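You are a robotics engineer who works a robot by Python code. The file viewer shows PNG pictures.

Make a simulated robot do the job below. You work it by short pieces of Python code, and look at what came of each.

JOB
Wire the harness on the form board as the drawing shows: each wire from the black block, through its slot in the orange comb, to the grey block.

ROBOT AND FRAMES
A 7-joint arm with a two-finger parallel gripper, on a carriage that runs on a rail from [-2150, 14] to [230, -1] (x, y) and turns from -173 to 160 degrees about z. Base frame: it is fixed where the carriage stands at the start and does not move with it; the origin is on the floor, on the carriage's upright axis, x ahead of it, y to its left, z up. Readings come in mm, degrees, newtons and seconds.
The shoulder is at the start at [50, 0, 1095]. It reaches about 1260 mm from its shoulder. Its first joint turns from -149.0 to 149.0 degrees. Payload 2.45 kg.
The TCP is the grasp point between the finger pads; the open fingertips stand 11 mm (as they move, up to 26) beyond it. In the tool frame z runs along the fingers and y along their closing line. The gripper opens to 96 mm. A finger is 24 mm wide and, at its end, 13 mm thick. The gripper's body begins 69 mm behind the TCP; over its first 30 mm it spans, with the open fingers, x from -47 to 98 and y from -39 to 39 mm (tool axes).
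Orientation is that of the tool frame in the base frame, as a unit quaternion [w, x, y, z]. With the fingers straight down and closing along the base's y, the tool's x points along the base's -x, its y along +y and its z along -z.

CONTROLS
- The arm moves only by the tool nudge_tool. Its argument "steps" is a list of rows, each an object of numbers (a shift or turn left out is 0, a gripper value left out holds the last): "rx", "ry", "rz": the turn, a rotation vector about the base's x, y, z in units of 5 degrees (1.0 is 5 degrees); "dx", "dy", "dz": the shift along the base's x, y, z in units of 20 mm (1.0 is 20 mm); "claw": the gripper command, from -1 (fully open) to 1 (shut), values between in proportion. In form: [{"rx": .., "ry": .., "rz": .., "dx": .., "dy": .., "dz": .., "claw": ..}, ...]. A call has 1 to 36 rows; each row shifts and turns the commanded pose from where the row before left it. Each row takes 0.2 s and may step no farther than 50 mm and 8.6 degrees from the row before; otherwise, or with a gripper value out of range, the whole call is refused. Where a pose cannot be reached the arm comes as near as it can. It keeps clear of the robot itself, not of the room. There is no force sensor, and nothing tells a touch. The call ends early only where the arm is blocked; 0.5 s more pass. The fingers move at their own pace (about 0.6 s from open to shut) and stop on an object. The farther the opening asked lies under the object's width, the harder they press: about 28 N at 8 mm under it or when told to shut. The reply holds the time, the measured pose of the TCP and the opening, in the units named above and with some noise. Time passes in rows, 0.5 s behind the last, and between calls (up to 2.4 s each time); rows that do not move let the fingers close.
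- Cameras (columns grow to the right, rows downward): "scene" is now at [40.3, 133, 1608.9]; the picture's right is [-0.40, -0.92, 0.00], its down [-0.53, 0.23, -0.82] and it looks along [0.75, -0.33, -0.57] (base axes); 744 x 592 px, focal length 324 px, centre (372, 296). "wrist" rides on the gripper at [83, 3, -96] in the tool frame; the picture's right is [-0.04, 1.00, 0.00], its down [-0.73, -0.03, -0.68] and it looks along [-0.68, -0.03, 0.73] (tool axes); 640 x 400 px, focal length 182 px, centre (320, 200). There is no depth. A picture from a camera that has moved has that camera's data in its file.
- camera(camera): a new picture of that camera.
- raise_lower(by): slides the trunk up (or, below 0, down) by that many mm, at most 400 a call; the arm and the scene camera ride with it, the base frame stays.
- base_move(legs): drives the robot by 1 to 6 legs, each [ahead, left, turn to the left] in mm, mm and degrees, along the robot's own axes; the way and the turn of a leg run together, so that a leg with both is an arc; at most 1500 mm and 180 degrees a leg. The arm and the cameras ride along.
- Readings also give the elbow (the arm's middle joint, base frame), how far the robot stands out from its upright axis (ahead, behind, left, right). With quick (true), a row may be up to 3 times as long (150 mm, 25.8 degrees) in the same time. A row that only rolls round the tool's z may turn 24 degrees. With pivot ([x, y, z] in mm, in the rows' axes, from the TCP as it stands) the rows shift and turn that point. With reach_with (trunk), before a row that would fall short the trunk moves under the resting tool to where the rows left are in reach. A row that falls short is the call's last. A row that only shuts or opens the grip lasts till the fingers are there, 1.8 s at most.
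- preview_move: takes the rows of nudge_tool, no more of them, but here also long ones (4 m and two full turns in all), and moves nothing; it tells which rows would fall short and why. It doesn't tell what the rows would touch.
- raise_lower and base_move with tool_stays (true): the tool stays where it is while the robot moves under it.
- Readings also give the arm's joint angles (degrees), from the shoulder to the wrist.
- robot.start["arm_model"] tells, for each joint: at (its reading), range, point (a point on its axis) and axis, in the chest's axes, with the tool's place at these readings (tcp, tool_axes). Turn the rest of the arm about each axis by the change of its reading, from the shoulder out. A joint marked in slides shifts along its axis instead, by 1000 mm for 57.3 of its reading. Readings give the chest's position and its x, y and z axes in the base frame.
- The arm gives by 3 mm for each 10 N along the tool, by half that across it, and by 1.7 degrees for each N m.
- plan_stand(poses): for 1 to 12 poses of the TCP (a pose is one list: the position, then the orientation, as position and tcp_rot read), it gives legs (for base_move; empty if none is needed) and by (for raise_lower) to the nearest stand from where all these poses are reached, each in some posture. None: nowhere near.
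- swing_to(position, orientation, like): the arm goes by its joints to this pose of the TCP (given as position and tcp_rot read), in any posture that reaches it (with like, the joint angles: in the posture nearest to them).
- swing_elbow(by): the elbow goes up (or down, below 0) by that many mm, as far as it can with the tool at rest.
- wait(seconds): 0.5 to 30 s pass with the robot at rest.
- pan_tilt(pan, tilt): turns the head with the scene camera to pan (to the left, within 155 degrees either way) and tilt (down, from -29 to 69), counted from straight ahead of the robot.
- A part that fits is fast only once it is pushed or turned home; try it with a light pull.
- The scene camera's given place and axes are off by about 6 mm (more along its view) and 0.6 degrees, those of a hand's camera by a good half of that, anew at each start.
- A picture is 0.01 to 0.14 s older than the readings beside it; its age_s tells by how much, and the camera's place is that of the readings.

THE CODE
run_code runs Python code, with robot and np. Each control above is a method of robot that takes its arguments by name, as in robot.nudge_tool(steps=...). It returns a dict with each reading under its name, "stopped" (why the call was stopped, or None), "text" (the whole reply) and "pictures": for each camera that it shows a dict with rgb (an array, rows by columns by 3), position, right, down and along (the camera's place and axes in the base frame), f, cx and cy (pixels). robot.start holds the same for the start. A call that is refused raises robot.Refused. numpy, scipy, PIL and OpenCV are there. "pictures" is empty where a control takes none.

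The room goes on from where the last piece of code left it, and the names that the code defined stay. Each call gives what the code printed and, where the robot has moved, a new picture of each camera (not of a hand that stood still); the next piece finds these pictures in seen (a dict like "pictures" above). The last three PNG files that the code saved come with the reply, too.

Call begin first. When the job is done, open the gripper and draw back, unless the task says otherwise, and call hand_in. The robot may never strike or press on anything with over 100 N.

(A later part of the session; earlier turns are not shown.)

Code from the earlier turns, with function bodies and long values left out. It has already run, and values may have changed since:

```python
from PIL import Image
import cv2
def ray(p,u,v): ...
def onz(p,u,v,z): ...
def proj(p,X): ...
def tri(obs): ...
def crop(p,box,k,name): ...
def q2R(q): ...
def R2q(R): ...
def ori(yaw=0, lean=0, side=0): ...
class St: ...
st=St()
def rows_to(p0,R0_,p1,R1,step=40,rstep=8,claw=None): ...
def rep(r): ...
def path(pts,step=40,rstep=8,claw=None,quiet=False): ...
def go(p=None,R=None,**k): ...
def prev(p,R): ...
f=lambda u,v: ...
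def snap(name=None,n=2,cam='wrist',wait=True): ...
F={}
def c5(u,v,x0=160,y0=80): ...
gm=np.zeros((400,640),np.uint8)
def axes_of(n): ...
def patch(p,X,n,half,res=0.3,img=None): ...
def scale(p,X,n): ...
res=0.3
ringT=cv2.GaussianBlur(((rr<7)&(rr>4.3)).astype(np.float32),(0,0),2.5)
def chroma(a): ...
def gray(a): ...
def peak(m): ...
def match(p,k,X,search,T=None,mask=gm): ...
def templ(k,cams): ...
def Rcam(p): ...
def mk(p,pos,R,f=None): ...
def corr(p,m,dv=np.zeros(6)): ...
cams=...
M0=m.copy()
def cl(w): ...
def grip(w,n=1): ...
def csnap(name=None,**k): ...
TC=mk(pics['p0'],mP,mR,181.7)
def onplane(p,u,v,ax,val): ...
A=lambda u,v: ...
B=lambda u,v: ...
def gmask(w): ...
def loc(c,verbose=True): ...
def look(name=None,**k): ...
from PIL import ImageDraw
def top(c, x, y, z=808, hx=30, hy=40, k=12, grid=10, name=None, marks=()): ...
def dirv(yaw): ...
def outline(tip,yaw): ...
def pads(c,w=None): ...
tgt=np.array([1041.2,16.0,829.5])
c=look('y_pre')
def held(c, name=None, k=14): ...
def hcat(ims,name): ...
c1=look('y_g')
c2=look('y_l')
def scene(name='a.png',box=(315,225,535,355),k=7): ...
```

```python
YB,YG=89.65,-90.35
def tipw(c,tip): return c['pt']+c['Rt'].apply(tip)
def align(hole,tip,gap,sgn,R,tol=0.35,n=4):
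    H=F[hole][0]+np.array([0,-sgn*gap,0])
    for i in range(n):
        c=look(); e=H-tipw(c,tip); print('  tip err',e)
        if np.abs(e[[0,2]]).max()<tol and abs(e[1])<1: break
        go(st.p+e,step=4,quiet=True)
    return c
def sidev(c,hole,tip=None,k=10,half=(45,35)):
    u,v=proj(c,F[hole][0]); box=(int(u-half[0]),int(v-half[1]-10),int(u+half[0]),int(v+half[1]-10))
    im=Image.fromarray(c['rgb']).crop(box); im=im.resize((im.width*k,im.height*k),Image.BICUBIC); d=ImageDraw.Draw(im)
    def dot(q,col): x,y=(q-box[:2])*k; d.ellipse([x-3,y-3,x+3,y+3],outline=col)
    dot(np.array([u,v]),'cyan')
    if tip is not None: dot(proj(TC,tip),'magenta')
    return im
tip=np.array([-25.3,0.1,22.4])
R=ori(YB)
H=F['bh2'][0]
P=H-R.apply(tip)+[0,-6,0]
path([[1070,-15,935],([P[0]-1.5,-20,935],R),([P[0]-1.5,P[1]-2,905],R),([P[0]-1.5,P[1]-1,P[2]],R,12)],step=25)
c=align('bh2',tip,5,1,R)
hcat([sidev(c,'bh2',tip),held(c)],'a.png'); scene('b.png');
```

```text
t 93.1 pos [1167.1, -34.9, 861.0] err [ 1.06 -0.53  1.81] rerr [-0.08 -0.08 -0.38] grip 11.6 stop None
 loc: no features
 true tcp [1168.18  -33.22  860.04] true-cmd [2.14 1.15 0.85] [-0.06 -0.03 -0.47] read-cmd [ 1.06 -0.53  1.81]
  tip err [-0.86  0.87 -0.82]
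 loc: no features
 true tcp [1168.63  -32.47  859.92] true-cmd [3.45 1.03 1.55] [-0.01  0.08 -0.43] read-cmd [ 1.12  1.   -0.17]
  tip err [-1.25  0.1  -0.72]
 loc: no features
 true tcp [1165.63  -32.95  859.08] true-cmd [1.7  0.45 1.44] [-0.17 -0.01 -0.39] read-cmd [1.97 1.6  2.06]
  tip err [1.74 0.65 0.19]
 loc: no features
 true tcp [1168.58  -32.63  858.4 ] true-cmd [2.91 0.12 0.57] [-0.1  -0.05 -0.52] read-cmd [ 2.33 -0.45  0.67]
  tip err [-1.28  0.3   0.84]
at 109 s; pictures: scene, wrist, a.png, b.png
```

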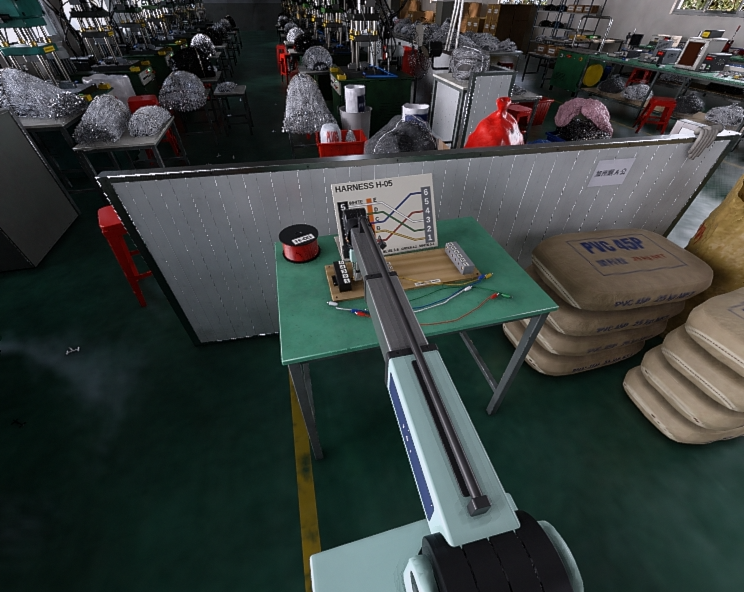

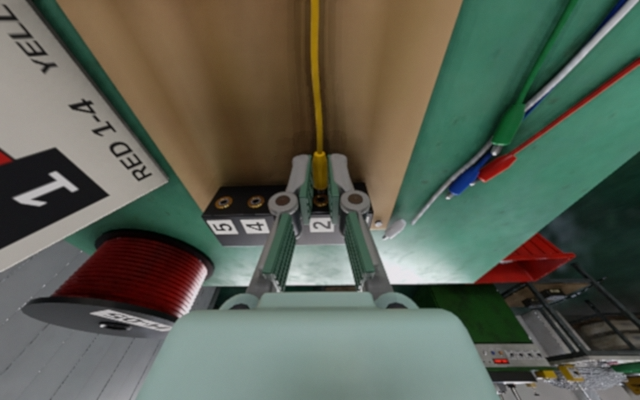

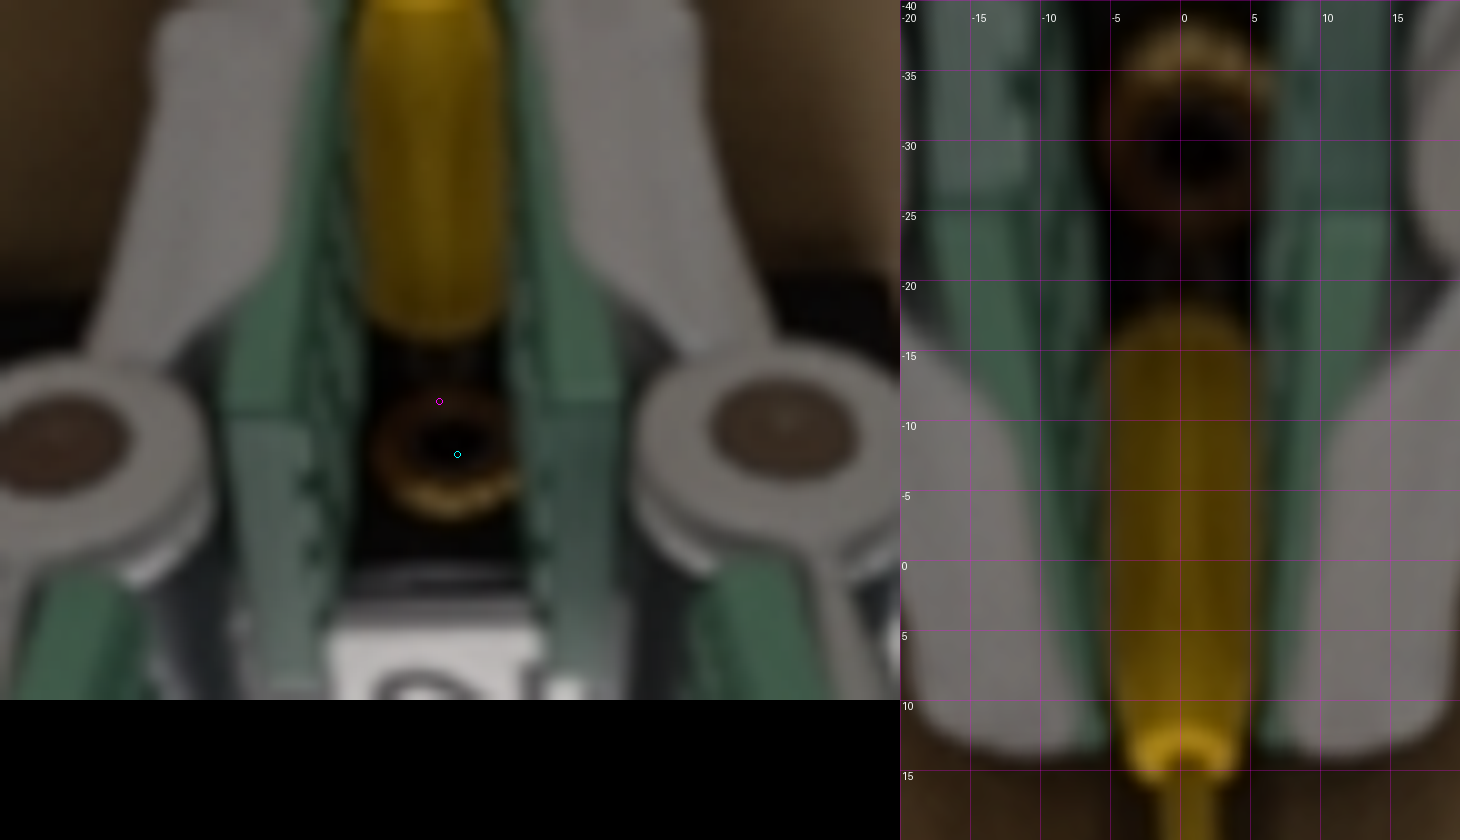

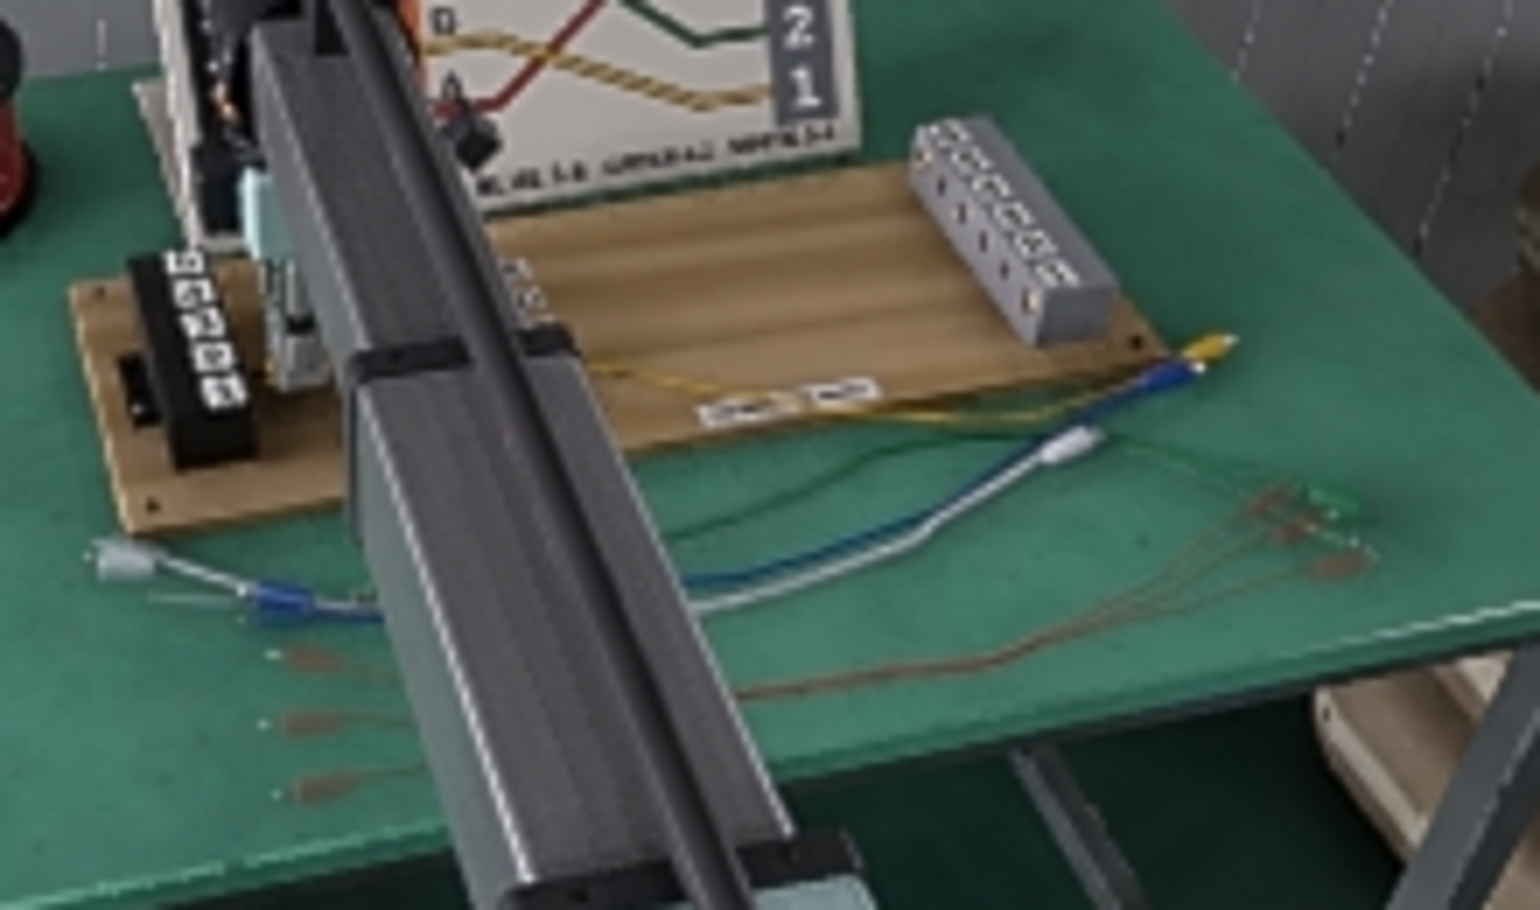

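```python
ims=[]
for i in range(6):
    r=robot.wait(seconds=0.5)
    p=robot.camera(camera='scene')['pictures']['scene']
    ims.append(np.array(crop(p,(315,255,535,355),4,'a.png'))); print(r['time_s'])
Image.fromarray(np.vstack([np.hstack(ims[i:i+2]) for i in (0,2,4)])).save('a.png')
```

```text
112.9
114.9
116.8
118.6
120.5
122.3
at 123 s; pictures: scene, wrist, a.png
```

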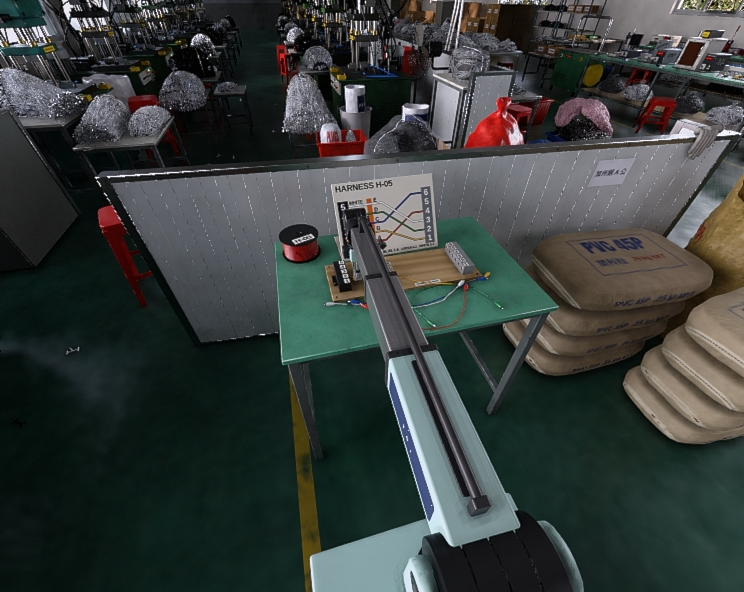

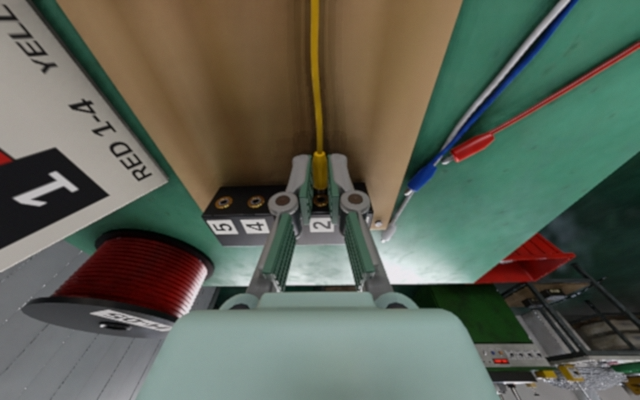

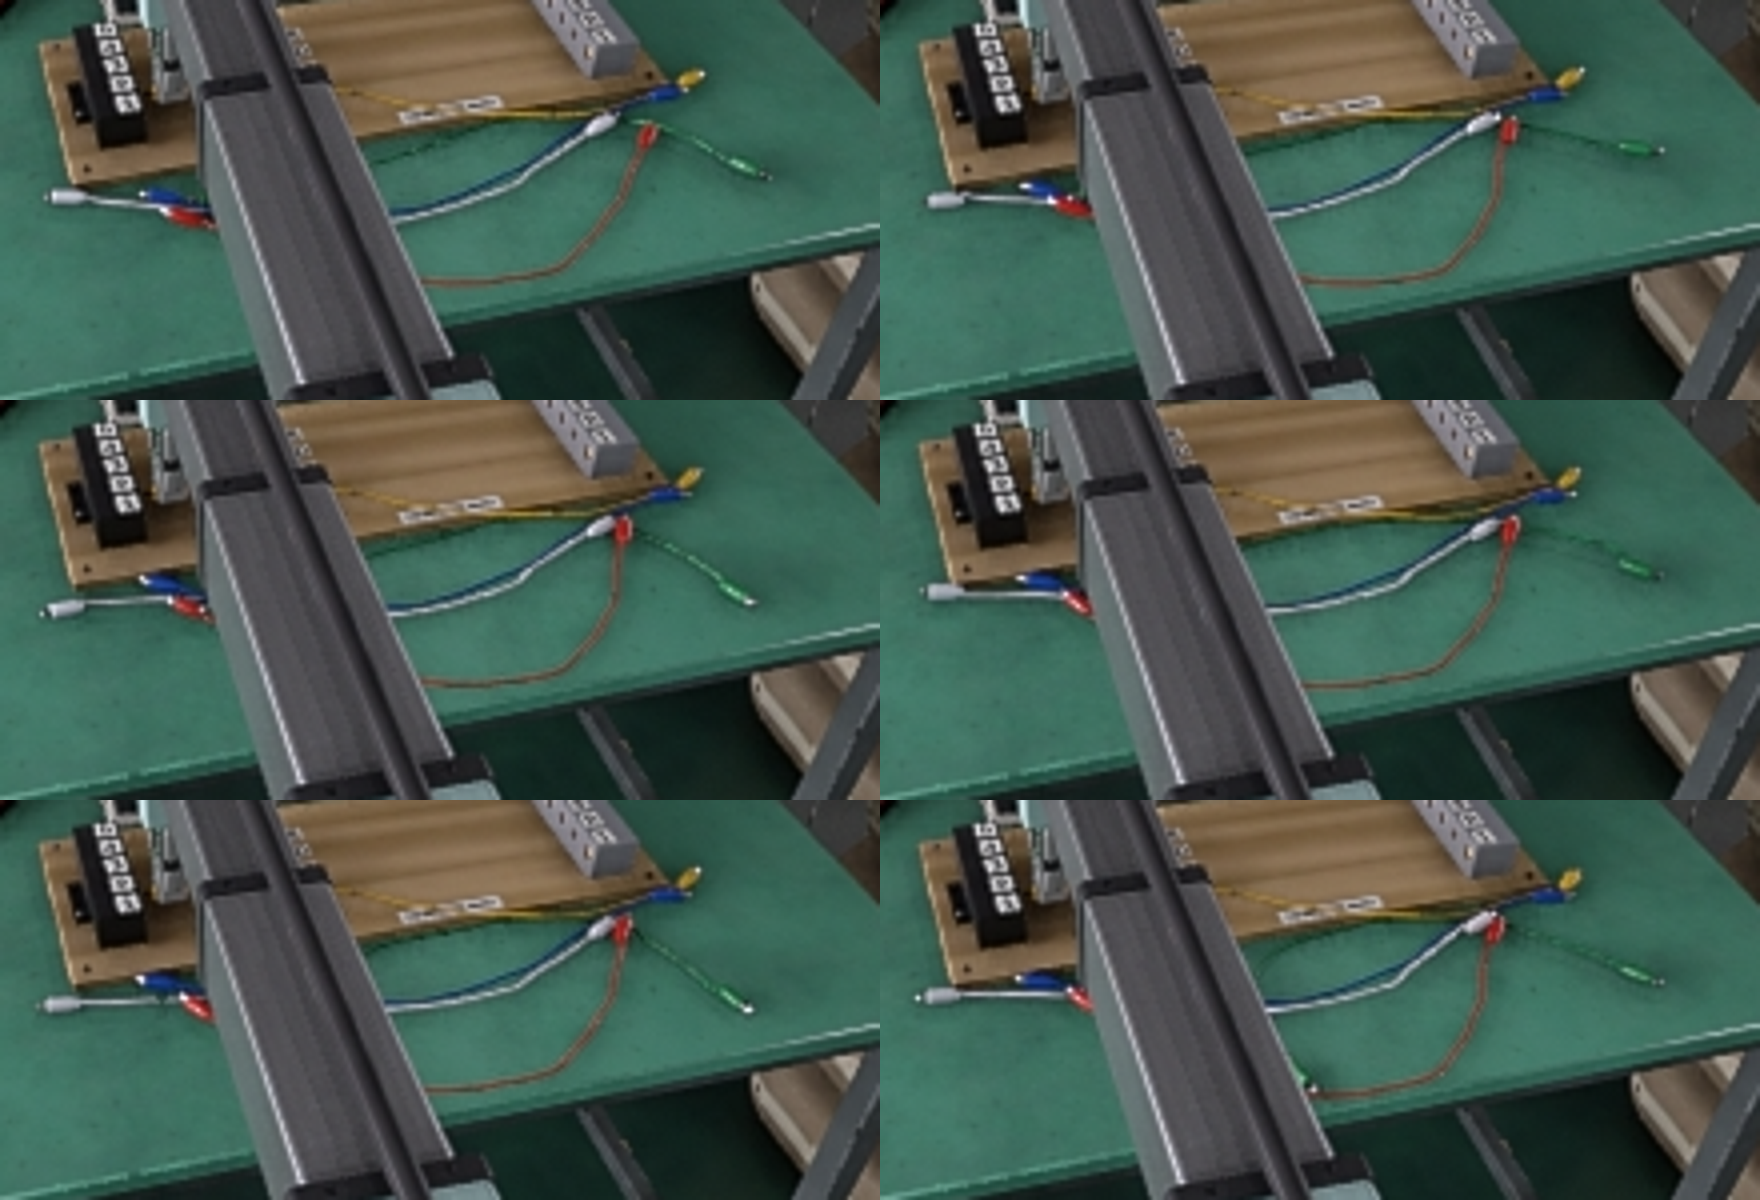

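```python
def gmask(w):
    if w>60: return gm
    m_=np.zeros((400,640),np.uint8); h=(w-11.6)/2
    L=np.array([(292,155),(309,153),(313,200),(309,222),(300,228),(290,270),(278,292),(245,295),(258,262),(270,215),(267,200),(275,191),(286,190)],float)
    Rr=np.array([(329,153),(346,154),(351,188),(365,191),(371,200),(368,213),(380,258),(395,293),(362,293),(338,228),(329,220)],float)
    for P_,sg in ((L,-1),(Rr,1)):
        P_=P_.copy(); P_[:,0]+=sg*h*np.interp(P_[:,1],[155,200,260,293],[1.5,2.2,1.5,0.5]); cv2.fillPoly(m_,[P_.round().astype(np.int32)],1)
    m_[290:,130:510]=1
    return m_
def match(p,k,X,search,T=None,mask=gm):
    n=F[k][1]
    if (X-p['position'])@p['along']<30: return None
    u=proj(p,X)
    if not(5<u[0]<635 and 5<u[1]<300) or mask[int(u[1]),int(u[0])]: return None
    if n=='y' and ((k[0]=='b') != (p['position'][1]<X[1])): return None
    if scale(p,X,n)[1]<0.33: return None
    if k[1]=='h': T=ringT; A=chroma(patch(p,X,n,9+search))
    else: A=gray(patch(p,X,n,9+search))
    if A.std()<1e-4: return None
    d,sc=peak(cv2.matchTemplate(A,T,cv2.TM_CCOEFF_NORMED))
    if d is None or sc<0.7: return None
    e1,e2=axes_of(n); Y=X+d[0]*res*e1+d[1]*res*e2
    if patch(p,Y,n,7,img=mask).mean()>0.03: return None
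    return proj(p,Y),sc
import time
def fromseen():
    p=dict(seen['wrist']); p.update(tcp=np.array(st.r['position']),R=q2R(st.r['tcp_rot']),grip=st.r['grip_width'],cmd=st.p.copy(),cmdR=st.R)
    return corr(p,M0)
t0=time.time()
q=loc(c); print(F['bh2'][0]-tipw(q,tip))
q=loc(fromseen()); print(F['bh2'][0]-tipw(q,tip), time.time()-t0)
hcat([sidev(q,'bh2',tip),held(q)],'a.png')
```

```text
loc 3 ['bl2', 'bl4', 'bl5'] d [-0.39  0.64  0.41  0.04  0.01  0.02] maxres 0.04
 true tcp [1168.15  -31.93  858.85] true-cmd [2.49 0.82 1.02] [-0.06 -0.04 -0.5 ] read-cmd [ 2.33 -0.45  0.67]
[-0.85  4.58  0.37]
 loc 3 ['bl2', 'bl4', 'bl5'] d [ 0.52 -0.05 -0.66 -0.03 -0.01 -0.02] maxres 0.02
 true tcp [1167.22  -31.98  860.12] true-cmd [2.83 0.47 1.45] [-0.11  0.06 -0.38] read-cmd [2.31 0.65 1.03]
[ 0.18  4.65 -0.88] 0.15659117698669434
at 123 s; pictures: a.png
```

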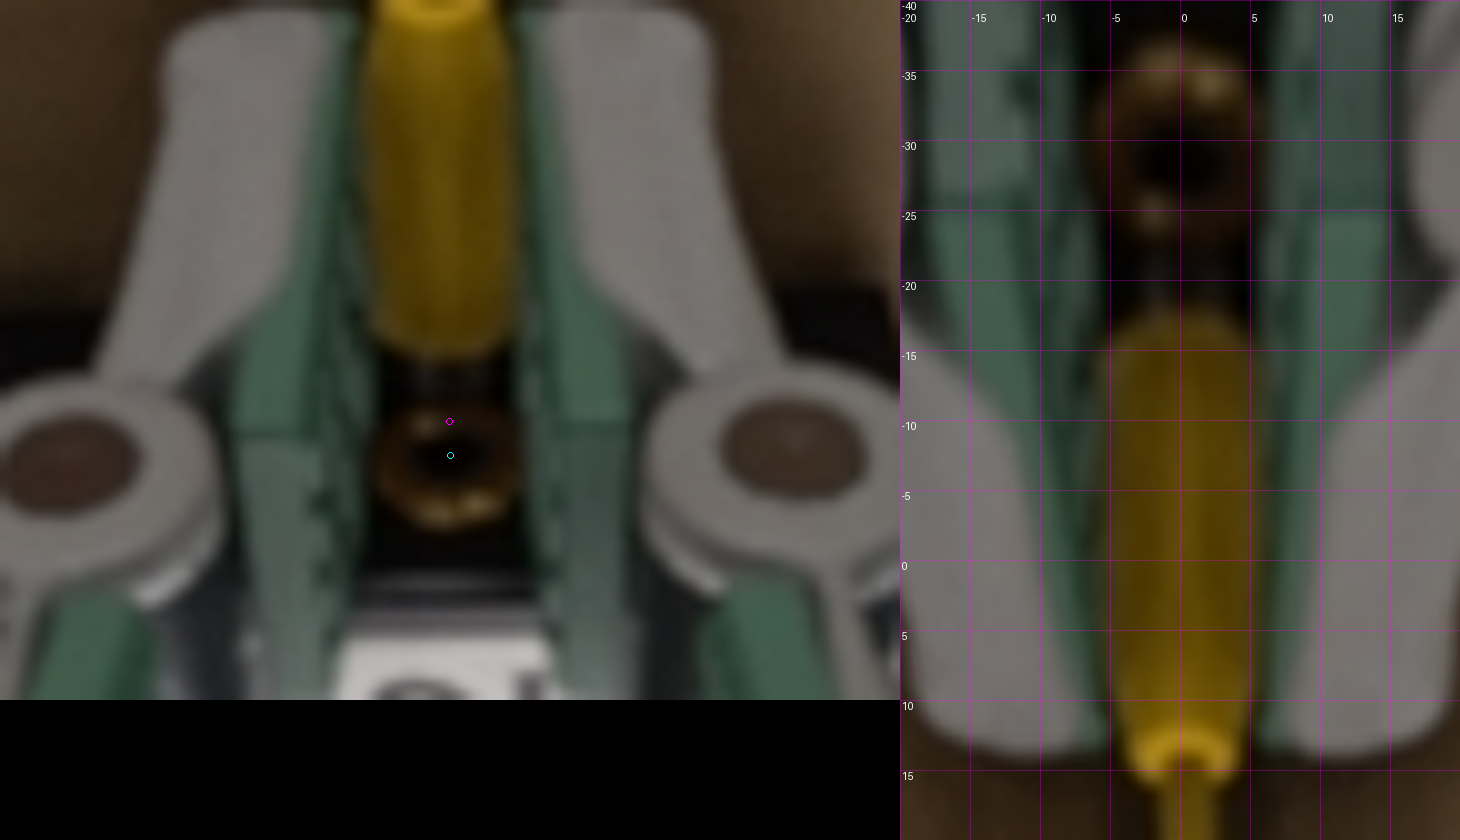

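```python
p_pre=st.p.copy()
path([(st.p+[0.1,0,-0.6],None,4),(st.p+[0.1,15,-0.6],None,4)])
```

```text
t 128.0 pos [1165.6, -21.1, 860.6] err [ 1.11 -3.65  2.53] rerr [-0.49 -0.16 -0.38] grip 11.6 stop None
at 128 s; pictures: scene, wrist
```

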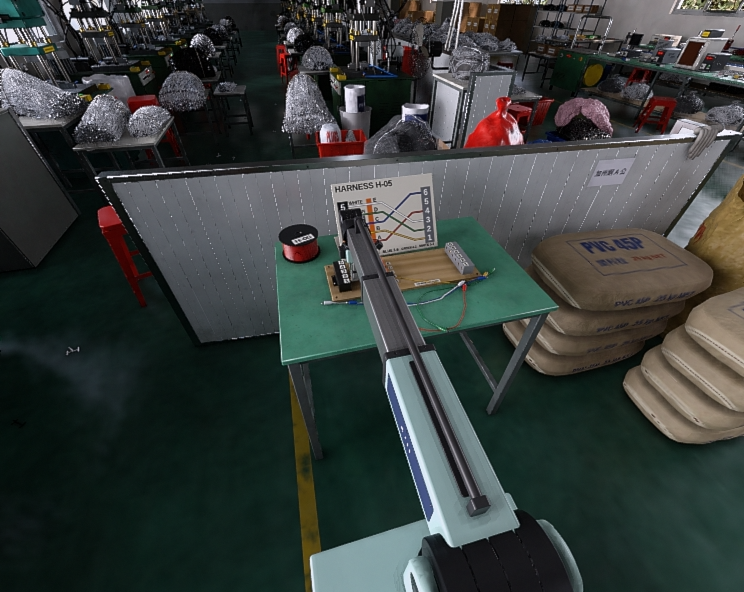

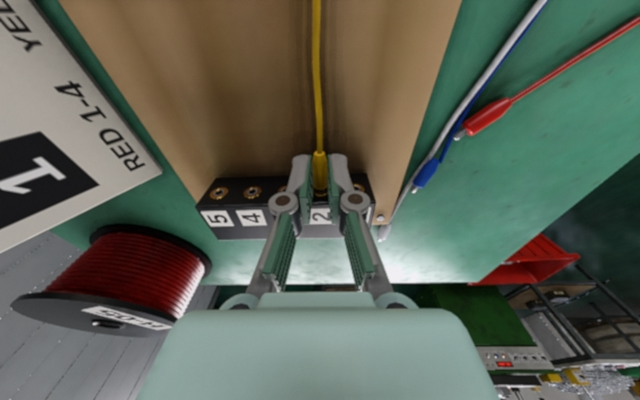

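```python
q=loc(fromseen()); print(F['bh2'][0]-tipw(q,tip))
hcat([sidev(q,'bh2',tip),held(q)],'a.png'); crop(seen['scene'],(315,235,535,355),6,'b.png');
```

```text
loc 2 ['bl4', 'bl5'] d [-0.3  -0.14  0.08 -0.    0.03 -0.02] maxres 0.04
 true tcp [1167.05  -21.32  860.56] true-cmd [ 2.56 -3.87  2.49] [-0.6  -0.1  -0.51] read-cmd [ 1.11 -3.65  2.53]
[ 0.23 -5.81 -1.11]
at 128 s; pictures: a.png, b.png
```

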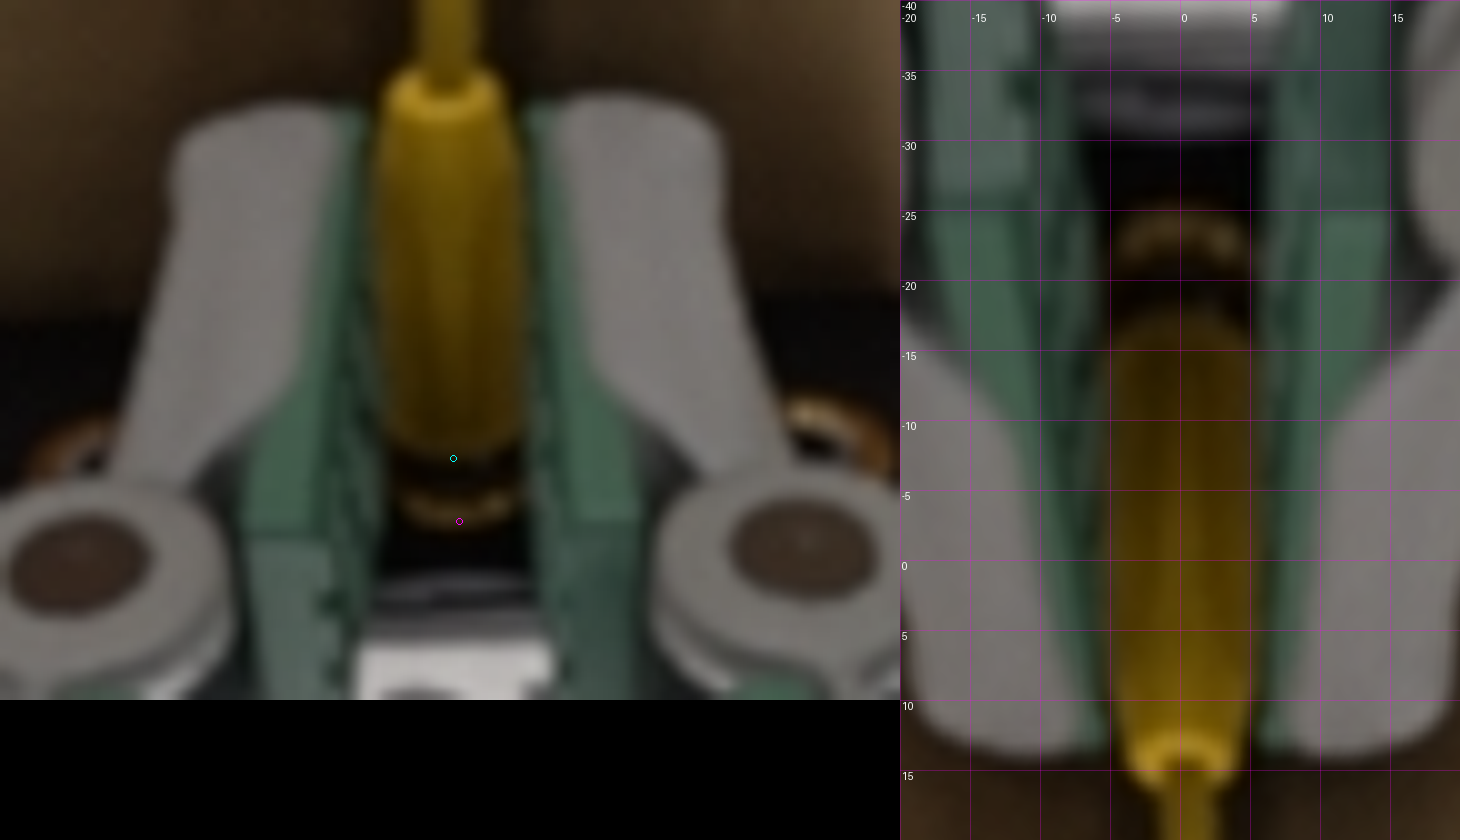

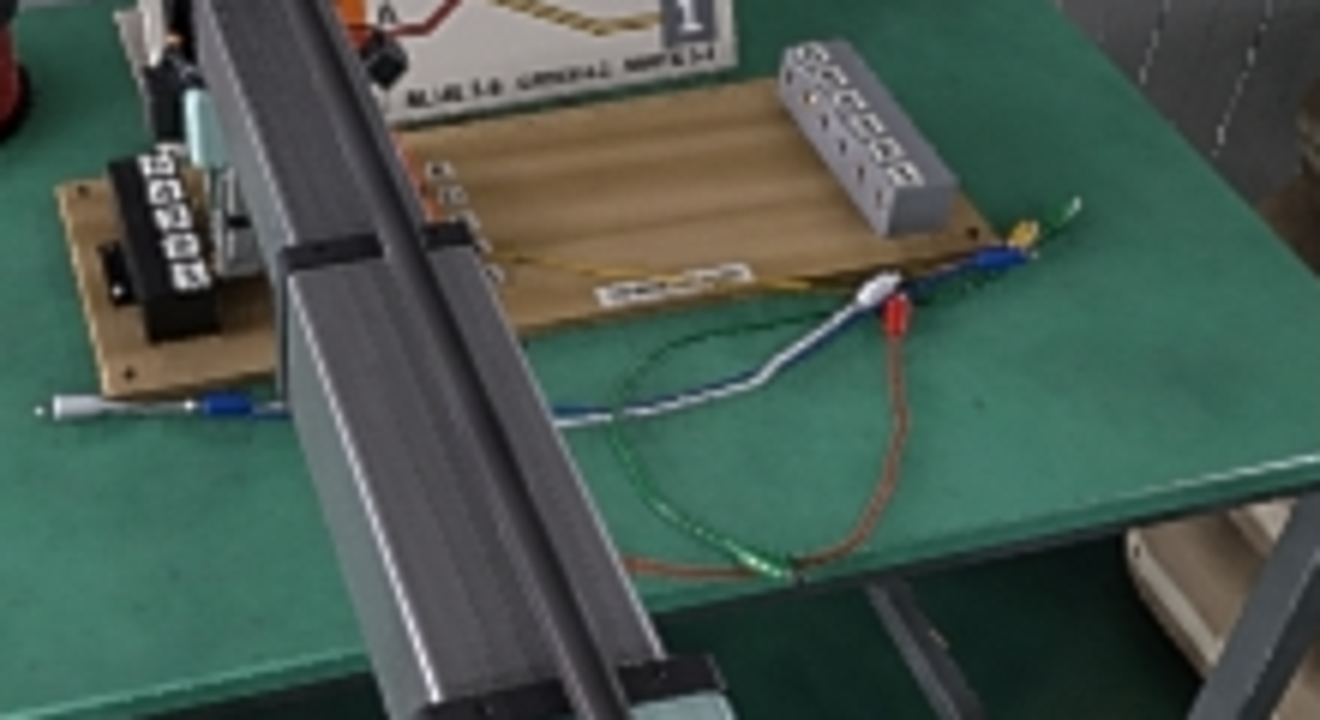

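```python
def qlook(n=1):
    p=dict(robot.camera(camera='wrist')['pictures']['wrist']); p.update(tcp=np.array(st.r['position']),R=q2R(st.r['tcp_rot']),grip=st.r['grip_width'],cmd=st.p.copy(),cmdR=st.R)
    return loc(corr(p,M0))
path([(st.p+[0,4,-0.6],None,4)])
```

```text
t 132.5 pos [1167.1, -17.8, 860.8] err [ 2.61 -4.35  3.33] rerr [-0.41 -0.24 -0.38] grip 11.6 stop None
time_s: 132.5
position: [1167.1, -17.8, 860.8]
tcp_rot: [-0.001, -0.703, 0.712, -0.004]
grip_width: 11.6
joint angles: [0.9, 88.8, 12.3, 12.4, -0.6, -88.6, -90.0]
elbow: [1067.6, -14.2, 1078.8]
joints allow a turn about the tool's z of: [260.0, -80.0]
trunk travel left (down, up): [-600.0, 110.0]
robot x, y, heading: [224.9, 0.0, -0.0]
stands out: [979.0, 2586.0, 297.0, 219.0]
chest position: [225.7, -1.2, 1094.6]
chest axes: [[1.0, 0.0012, 0.0002], [-0.0012, 1.0, 0.0006], [-0.0002, -0.0006, 1.0]]
head pan, tilt: [-15.1, 41.9]
at 133 s; pictures: scene, wrist
```

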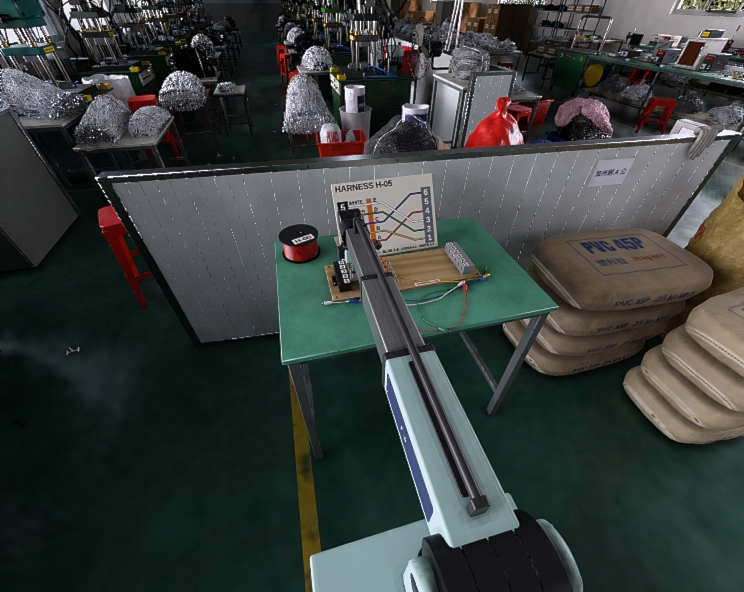

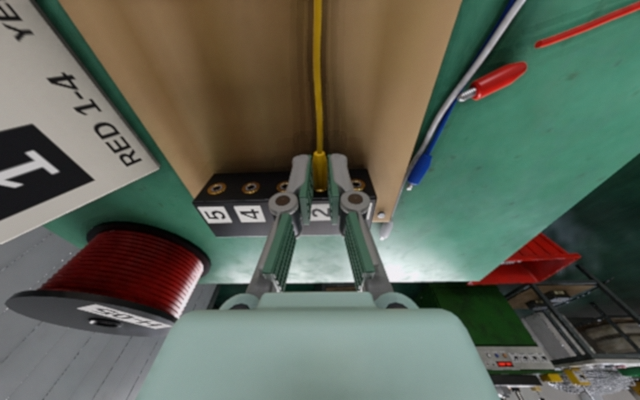

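```python
q=loc(fromseen()); print(F['bh2'][0]-tipw(q,tip))
hcat([sidev(q,'bh2',tip),held(q)],'a.png'); crop(seen['scene'],(315,235,535,355),6,'b.png');
```

```text
loc 2 ['bl4', 'bl5'] d [-0.62 -0.99  0.41 -0.01  0.   -0.03] maxres 0.08
 true tcp [1167.33  -16.35  860.21] true-cmd [ 2.85 -2.9   2.74] [-0.52 -0.14 -0.6 ] read-cmd [ 2.61 -4.35  3.33]
[ -0.11 -10.81  -0.79]
at 133 s; pictures: a.png, b.png
```

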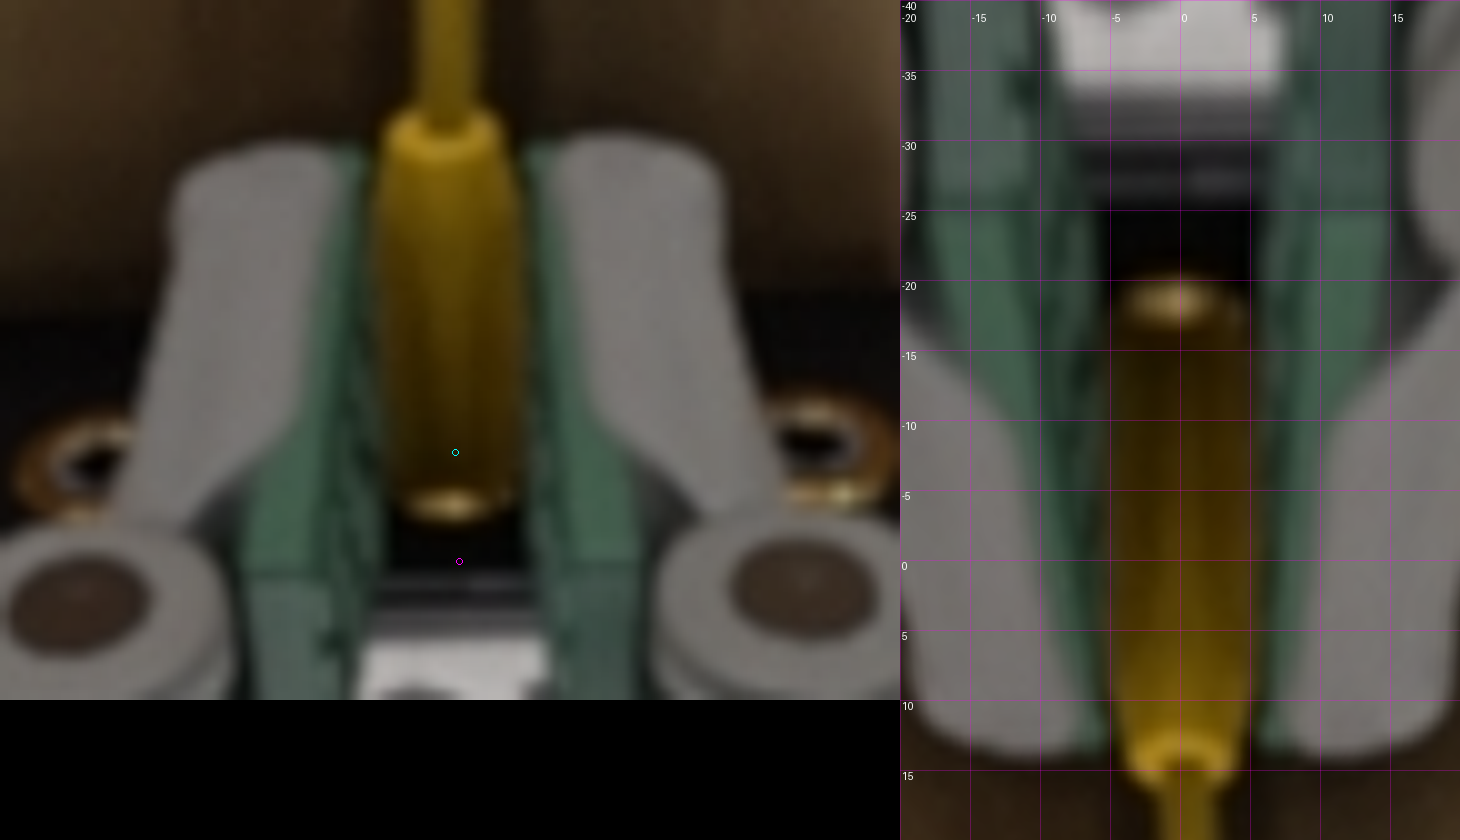

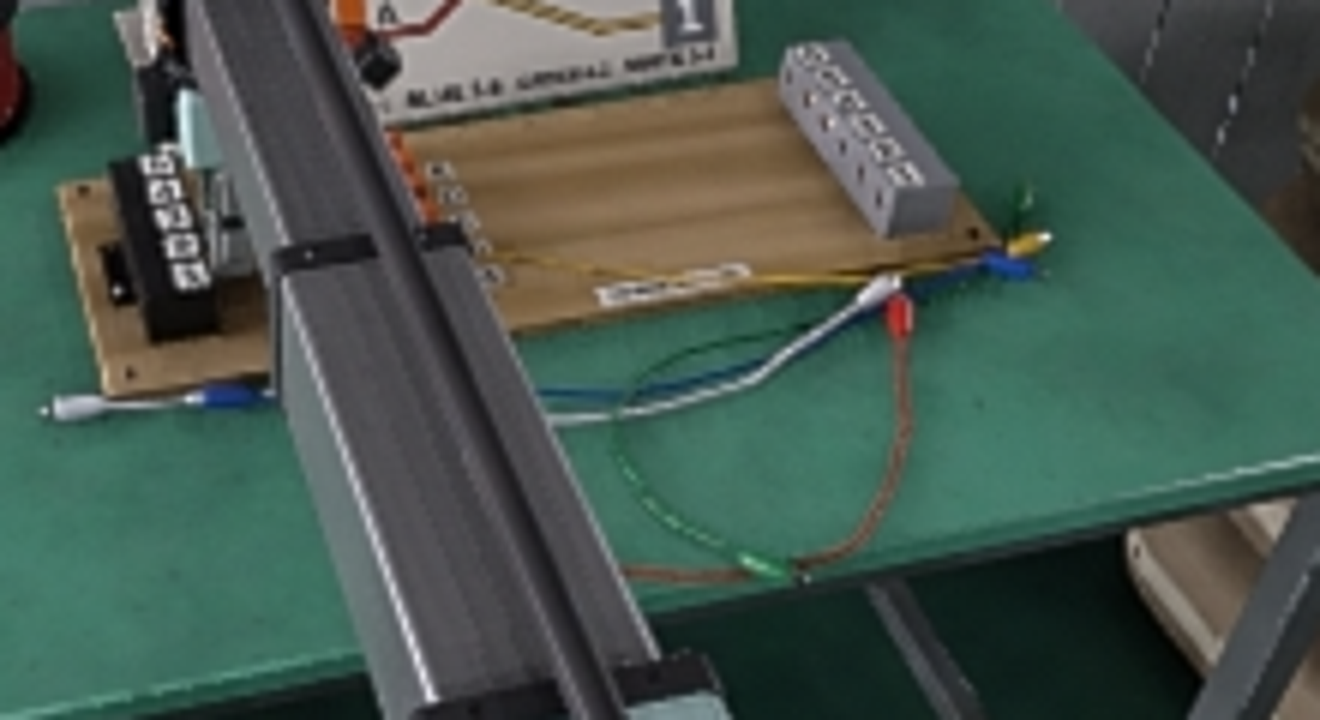

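```python
crop(seen['wrist'],(400,0,640,200),5,'c.png')
p_home=st.p+[0,-3.6,1.2]
path([(p_home,None,4),(p_home+[0,-2.2,0],None,4)])
q=qlook(); print('pull',F['bh2'][0]-tipw(q,tip))
path([(p_home,None,4)],quiet=True)
grip(18)
path([(st.p+[0,0,30],None,15),([1130,-110,960],ori(50,-5)),([1020,-230,985],ori(0,-22))],step=45)
```

```text
t 136.8 pos [1167.2, -17.9, 860.7] err [2.71 1.35 2.03] rerr [-0.16  0.   -0.3 ] grip 11.6 stop None
 loc 2 ['bl4', 'bl5'] d [ 0.12 -0.15 -0.26 -0.02  0.02 -0.02] maxres 0.03
 true tcp [1167.15  -17.09  860.45] true-cmd [2.66 2.17 1.78] [ 0.12 -0.03 -0.37] read-cmd [2.71 1.35 2.03]
pull [  0.22 -10.33  -1.31]
t 139.5 pos [1165.7, -16.7, 858.9] err [1.21 0.35 0.23] rerr [ 0.08 -0.08 -0.05] grip 18.4 stop None
t 143.2 pos [1030.3, -221.1, 982.4] err [10.3  8.9 -2.6] rerr [ 0.16 -1.94  3.82] grip 18.4 stop None
time_s: 143.2
position: [1030.3, -221.1, 982.4]
tcp_rot: [-0.174, -0.033, 0.984, -0.005]
grip_width: 18.4
joint angles: [14.7, 96.1, 11.4, 11.6, -6.6, -115.0, -20.2]
elbow: [1005.6, -194.9, 1174.7]
out of reach, approached as far as the arm can: row 14 (row 14: joint 6 at its end (1 is at the shoulder); short by 12.0 mm and 4.0 degrees)
joints allow a turn about the tool's z of: [190.0, -150.0]
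trunk travel left (down, up): [-600.0, 110.0]
robot x, y, heading: [224.9, 0.0, -0.0]
stands out: [934.0, 2586.0, 298.0, 264.0]
chest position: [224.6, -0.1, 1094.5]
chest axes: [[1.0, 0.0012, 0.0], [-0.0012, 1.0, 0.0], [0.0, 0.0, 1.0]]
head pan, tilt: [-15.1, 41.9]
at 144 s; pictures: scene, wrist, c.png
```

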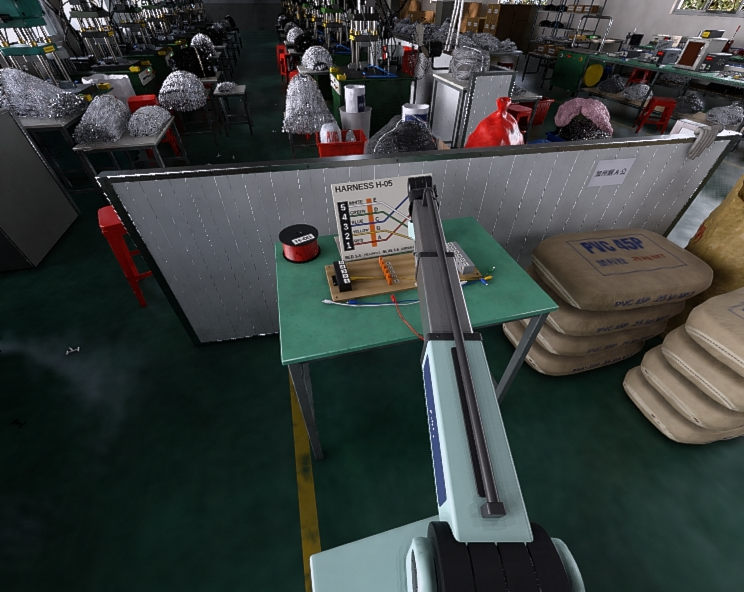

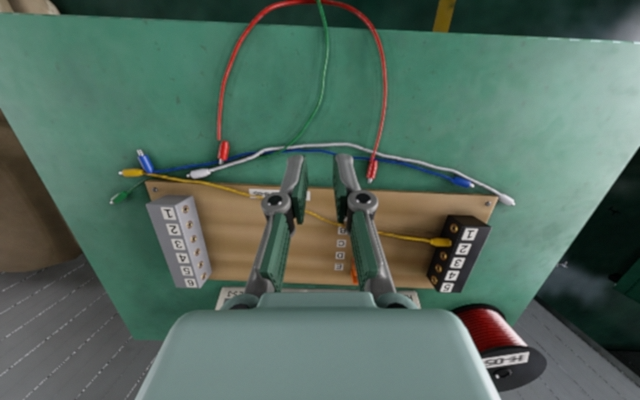

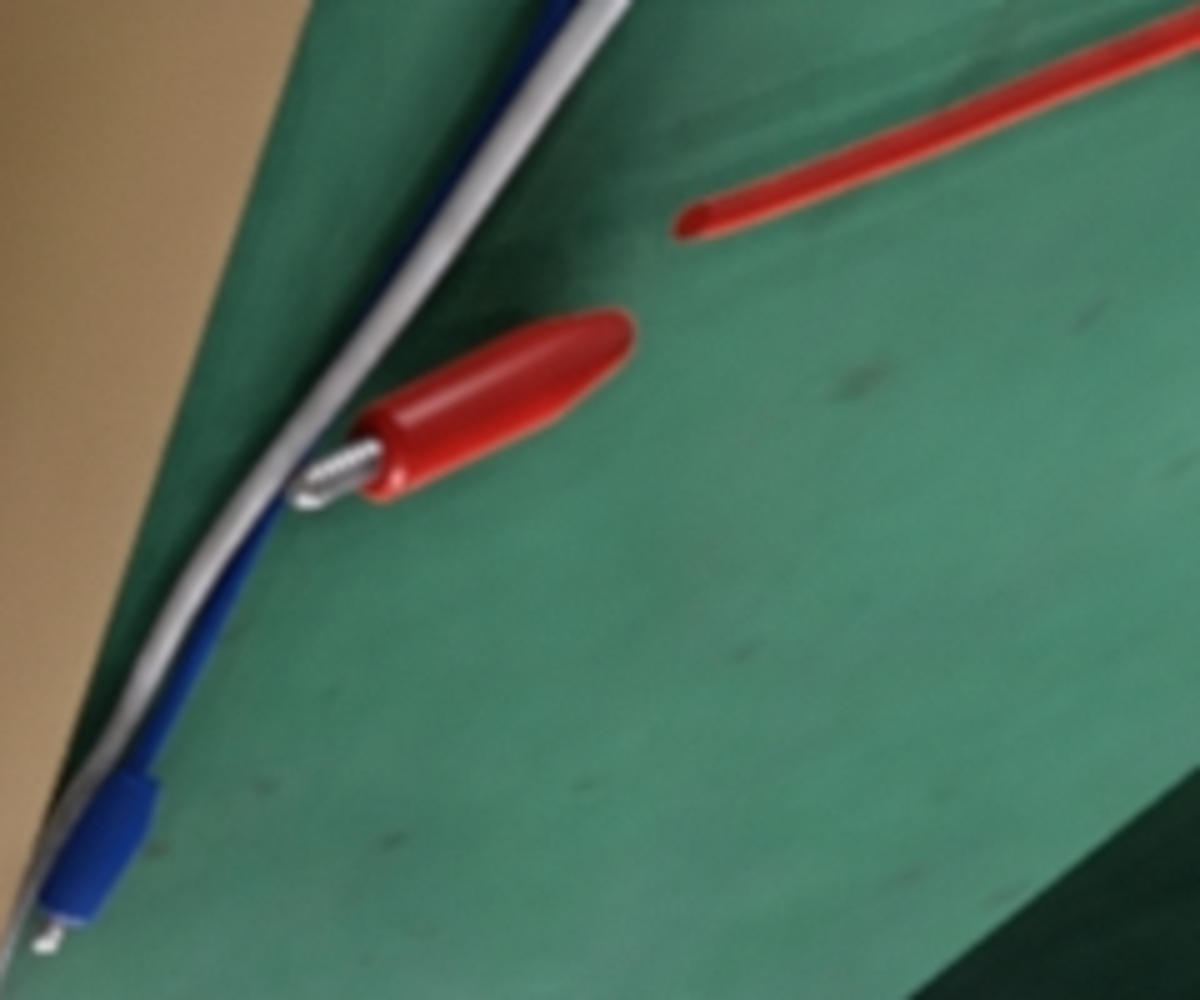

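```python
q=loc(fromseen())
st.p=np.array(st.r['position'],float); st.R=q2R(st.r['tcp_rot'])
top(q,1020,-240,z=806,hx=200,hy=350,k=2.6,grid=50,name='a.png')
crop(q,(90,100,400,240),5.5,'b.png');
```

```text
loc 12 ['bl1', 'bl2', 'bl3', 'LC', 'bl4', 'LD', 'gl1', 'gl2', 'gl3', 'gl4', 'gl5', 'gl6'] d [ 0.37 -0.04  0.51  0.01 -0.07 -0.12] maxres 0.09
 true tcp [1029.61 -220.66  982.47] true-cmd [ 9.61  9.34 -2.53] [ 0.24 -2.02  3.65] read-cmd [10.3  8.9 -2.6]
top: x=1220-v/2.6, y=110-u/2.6
at 144 s; pictures: a.png, b.png
```

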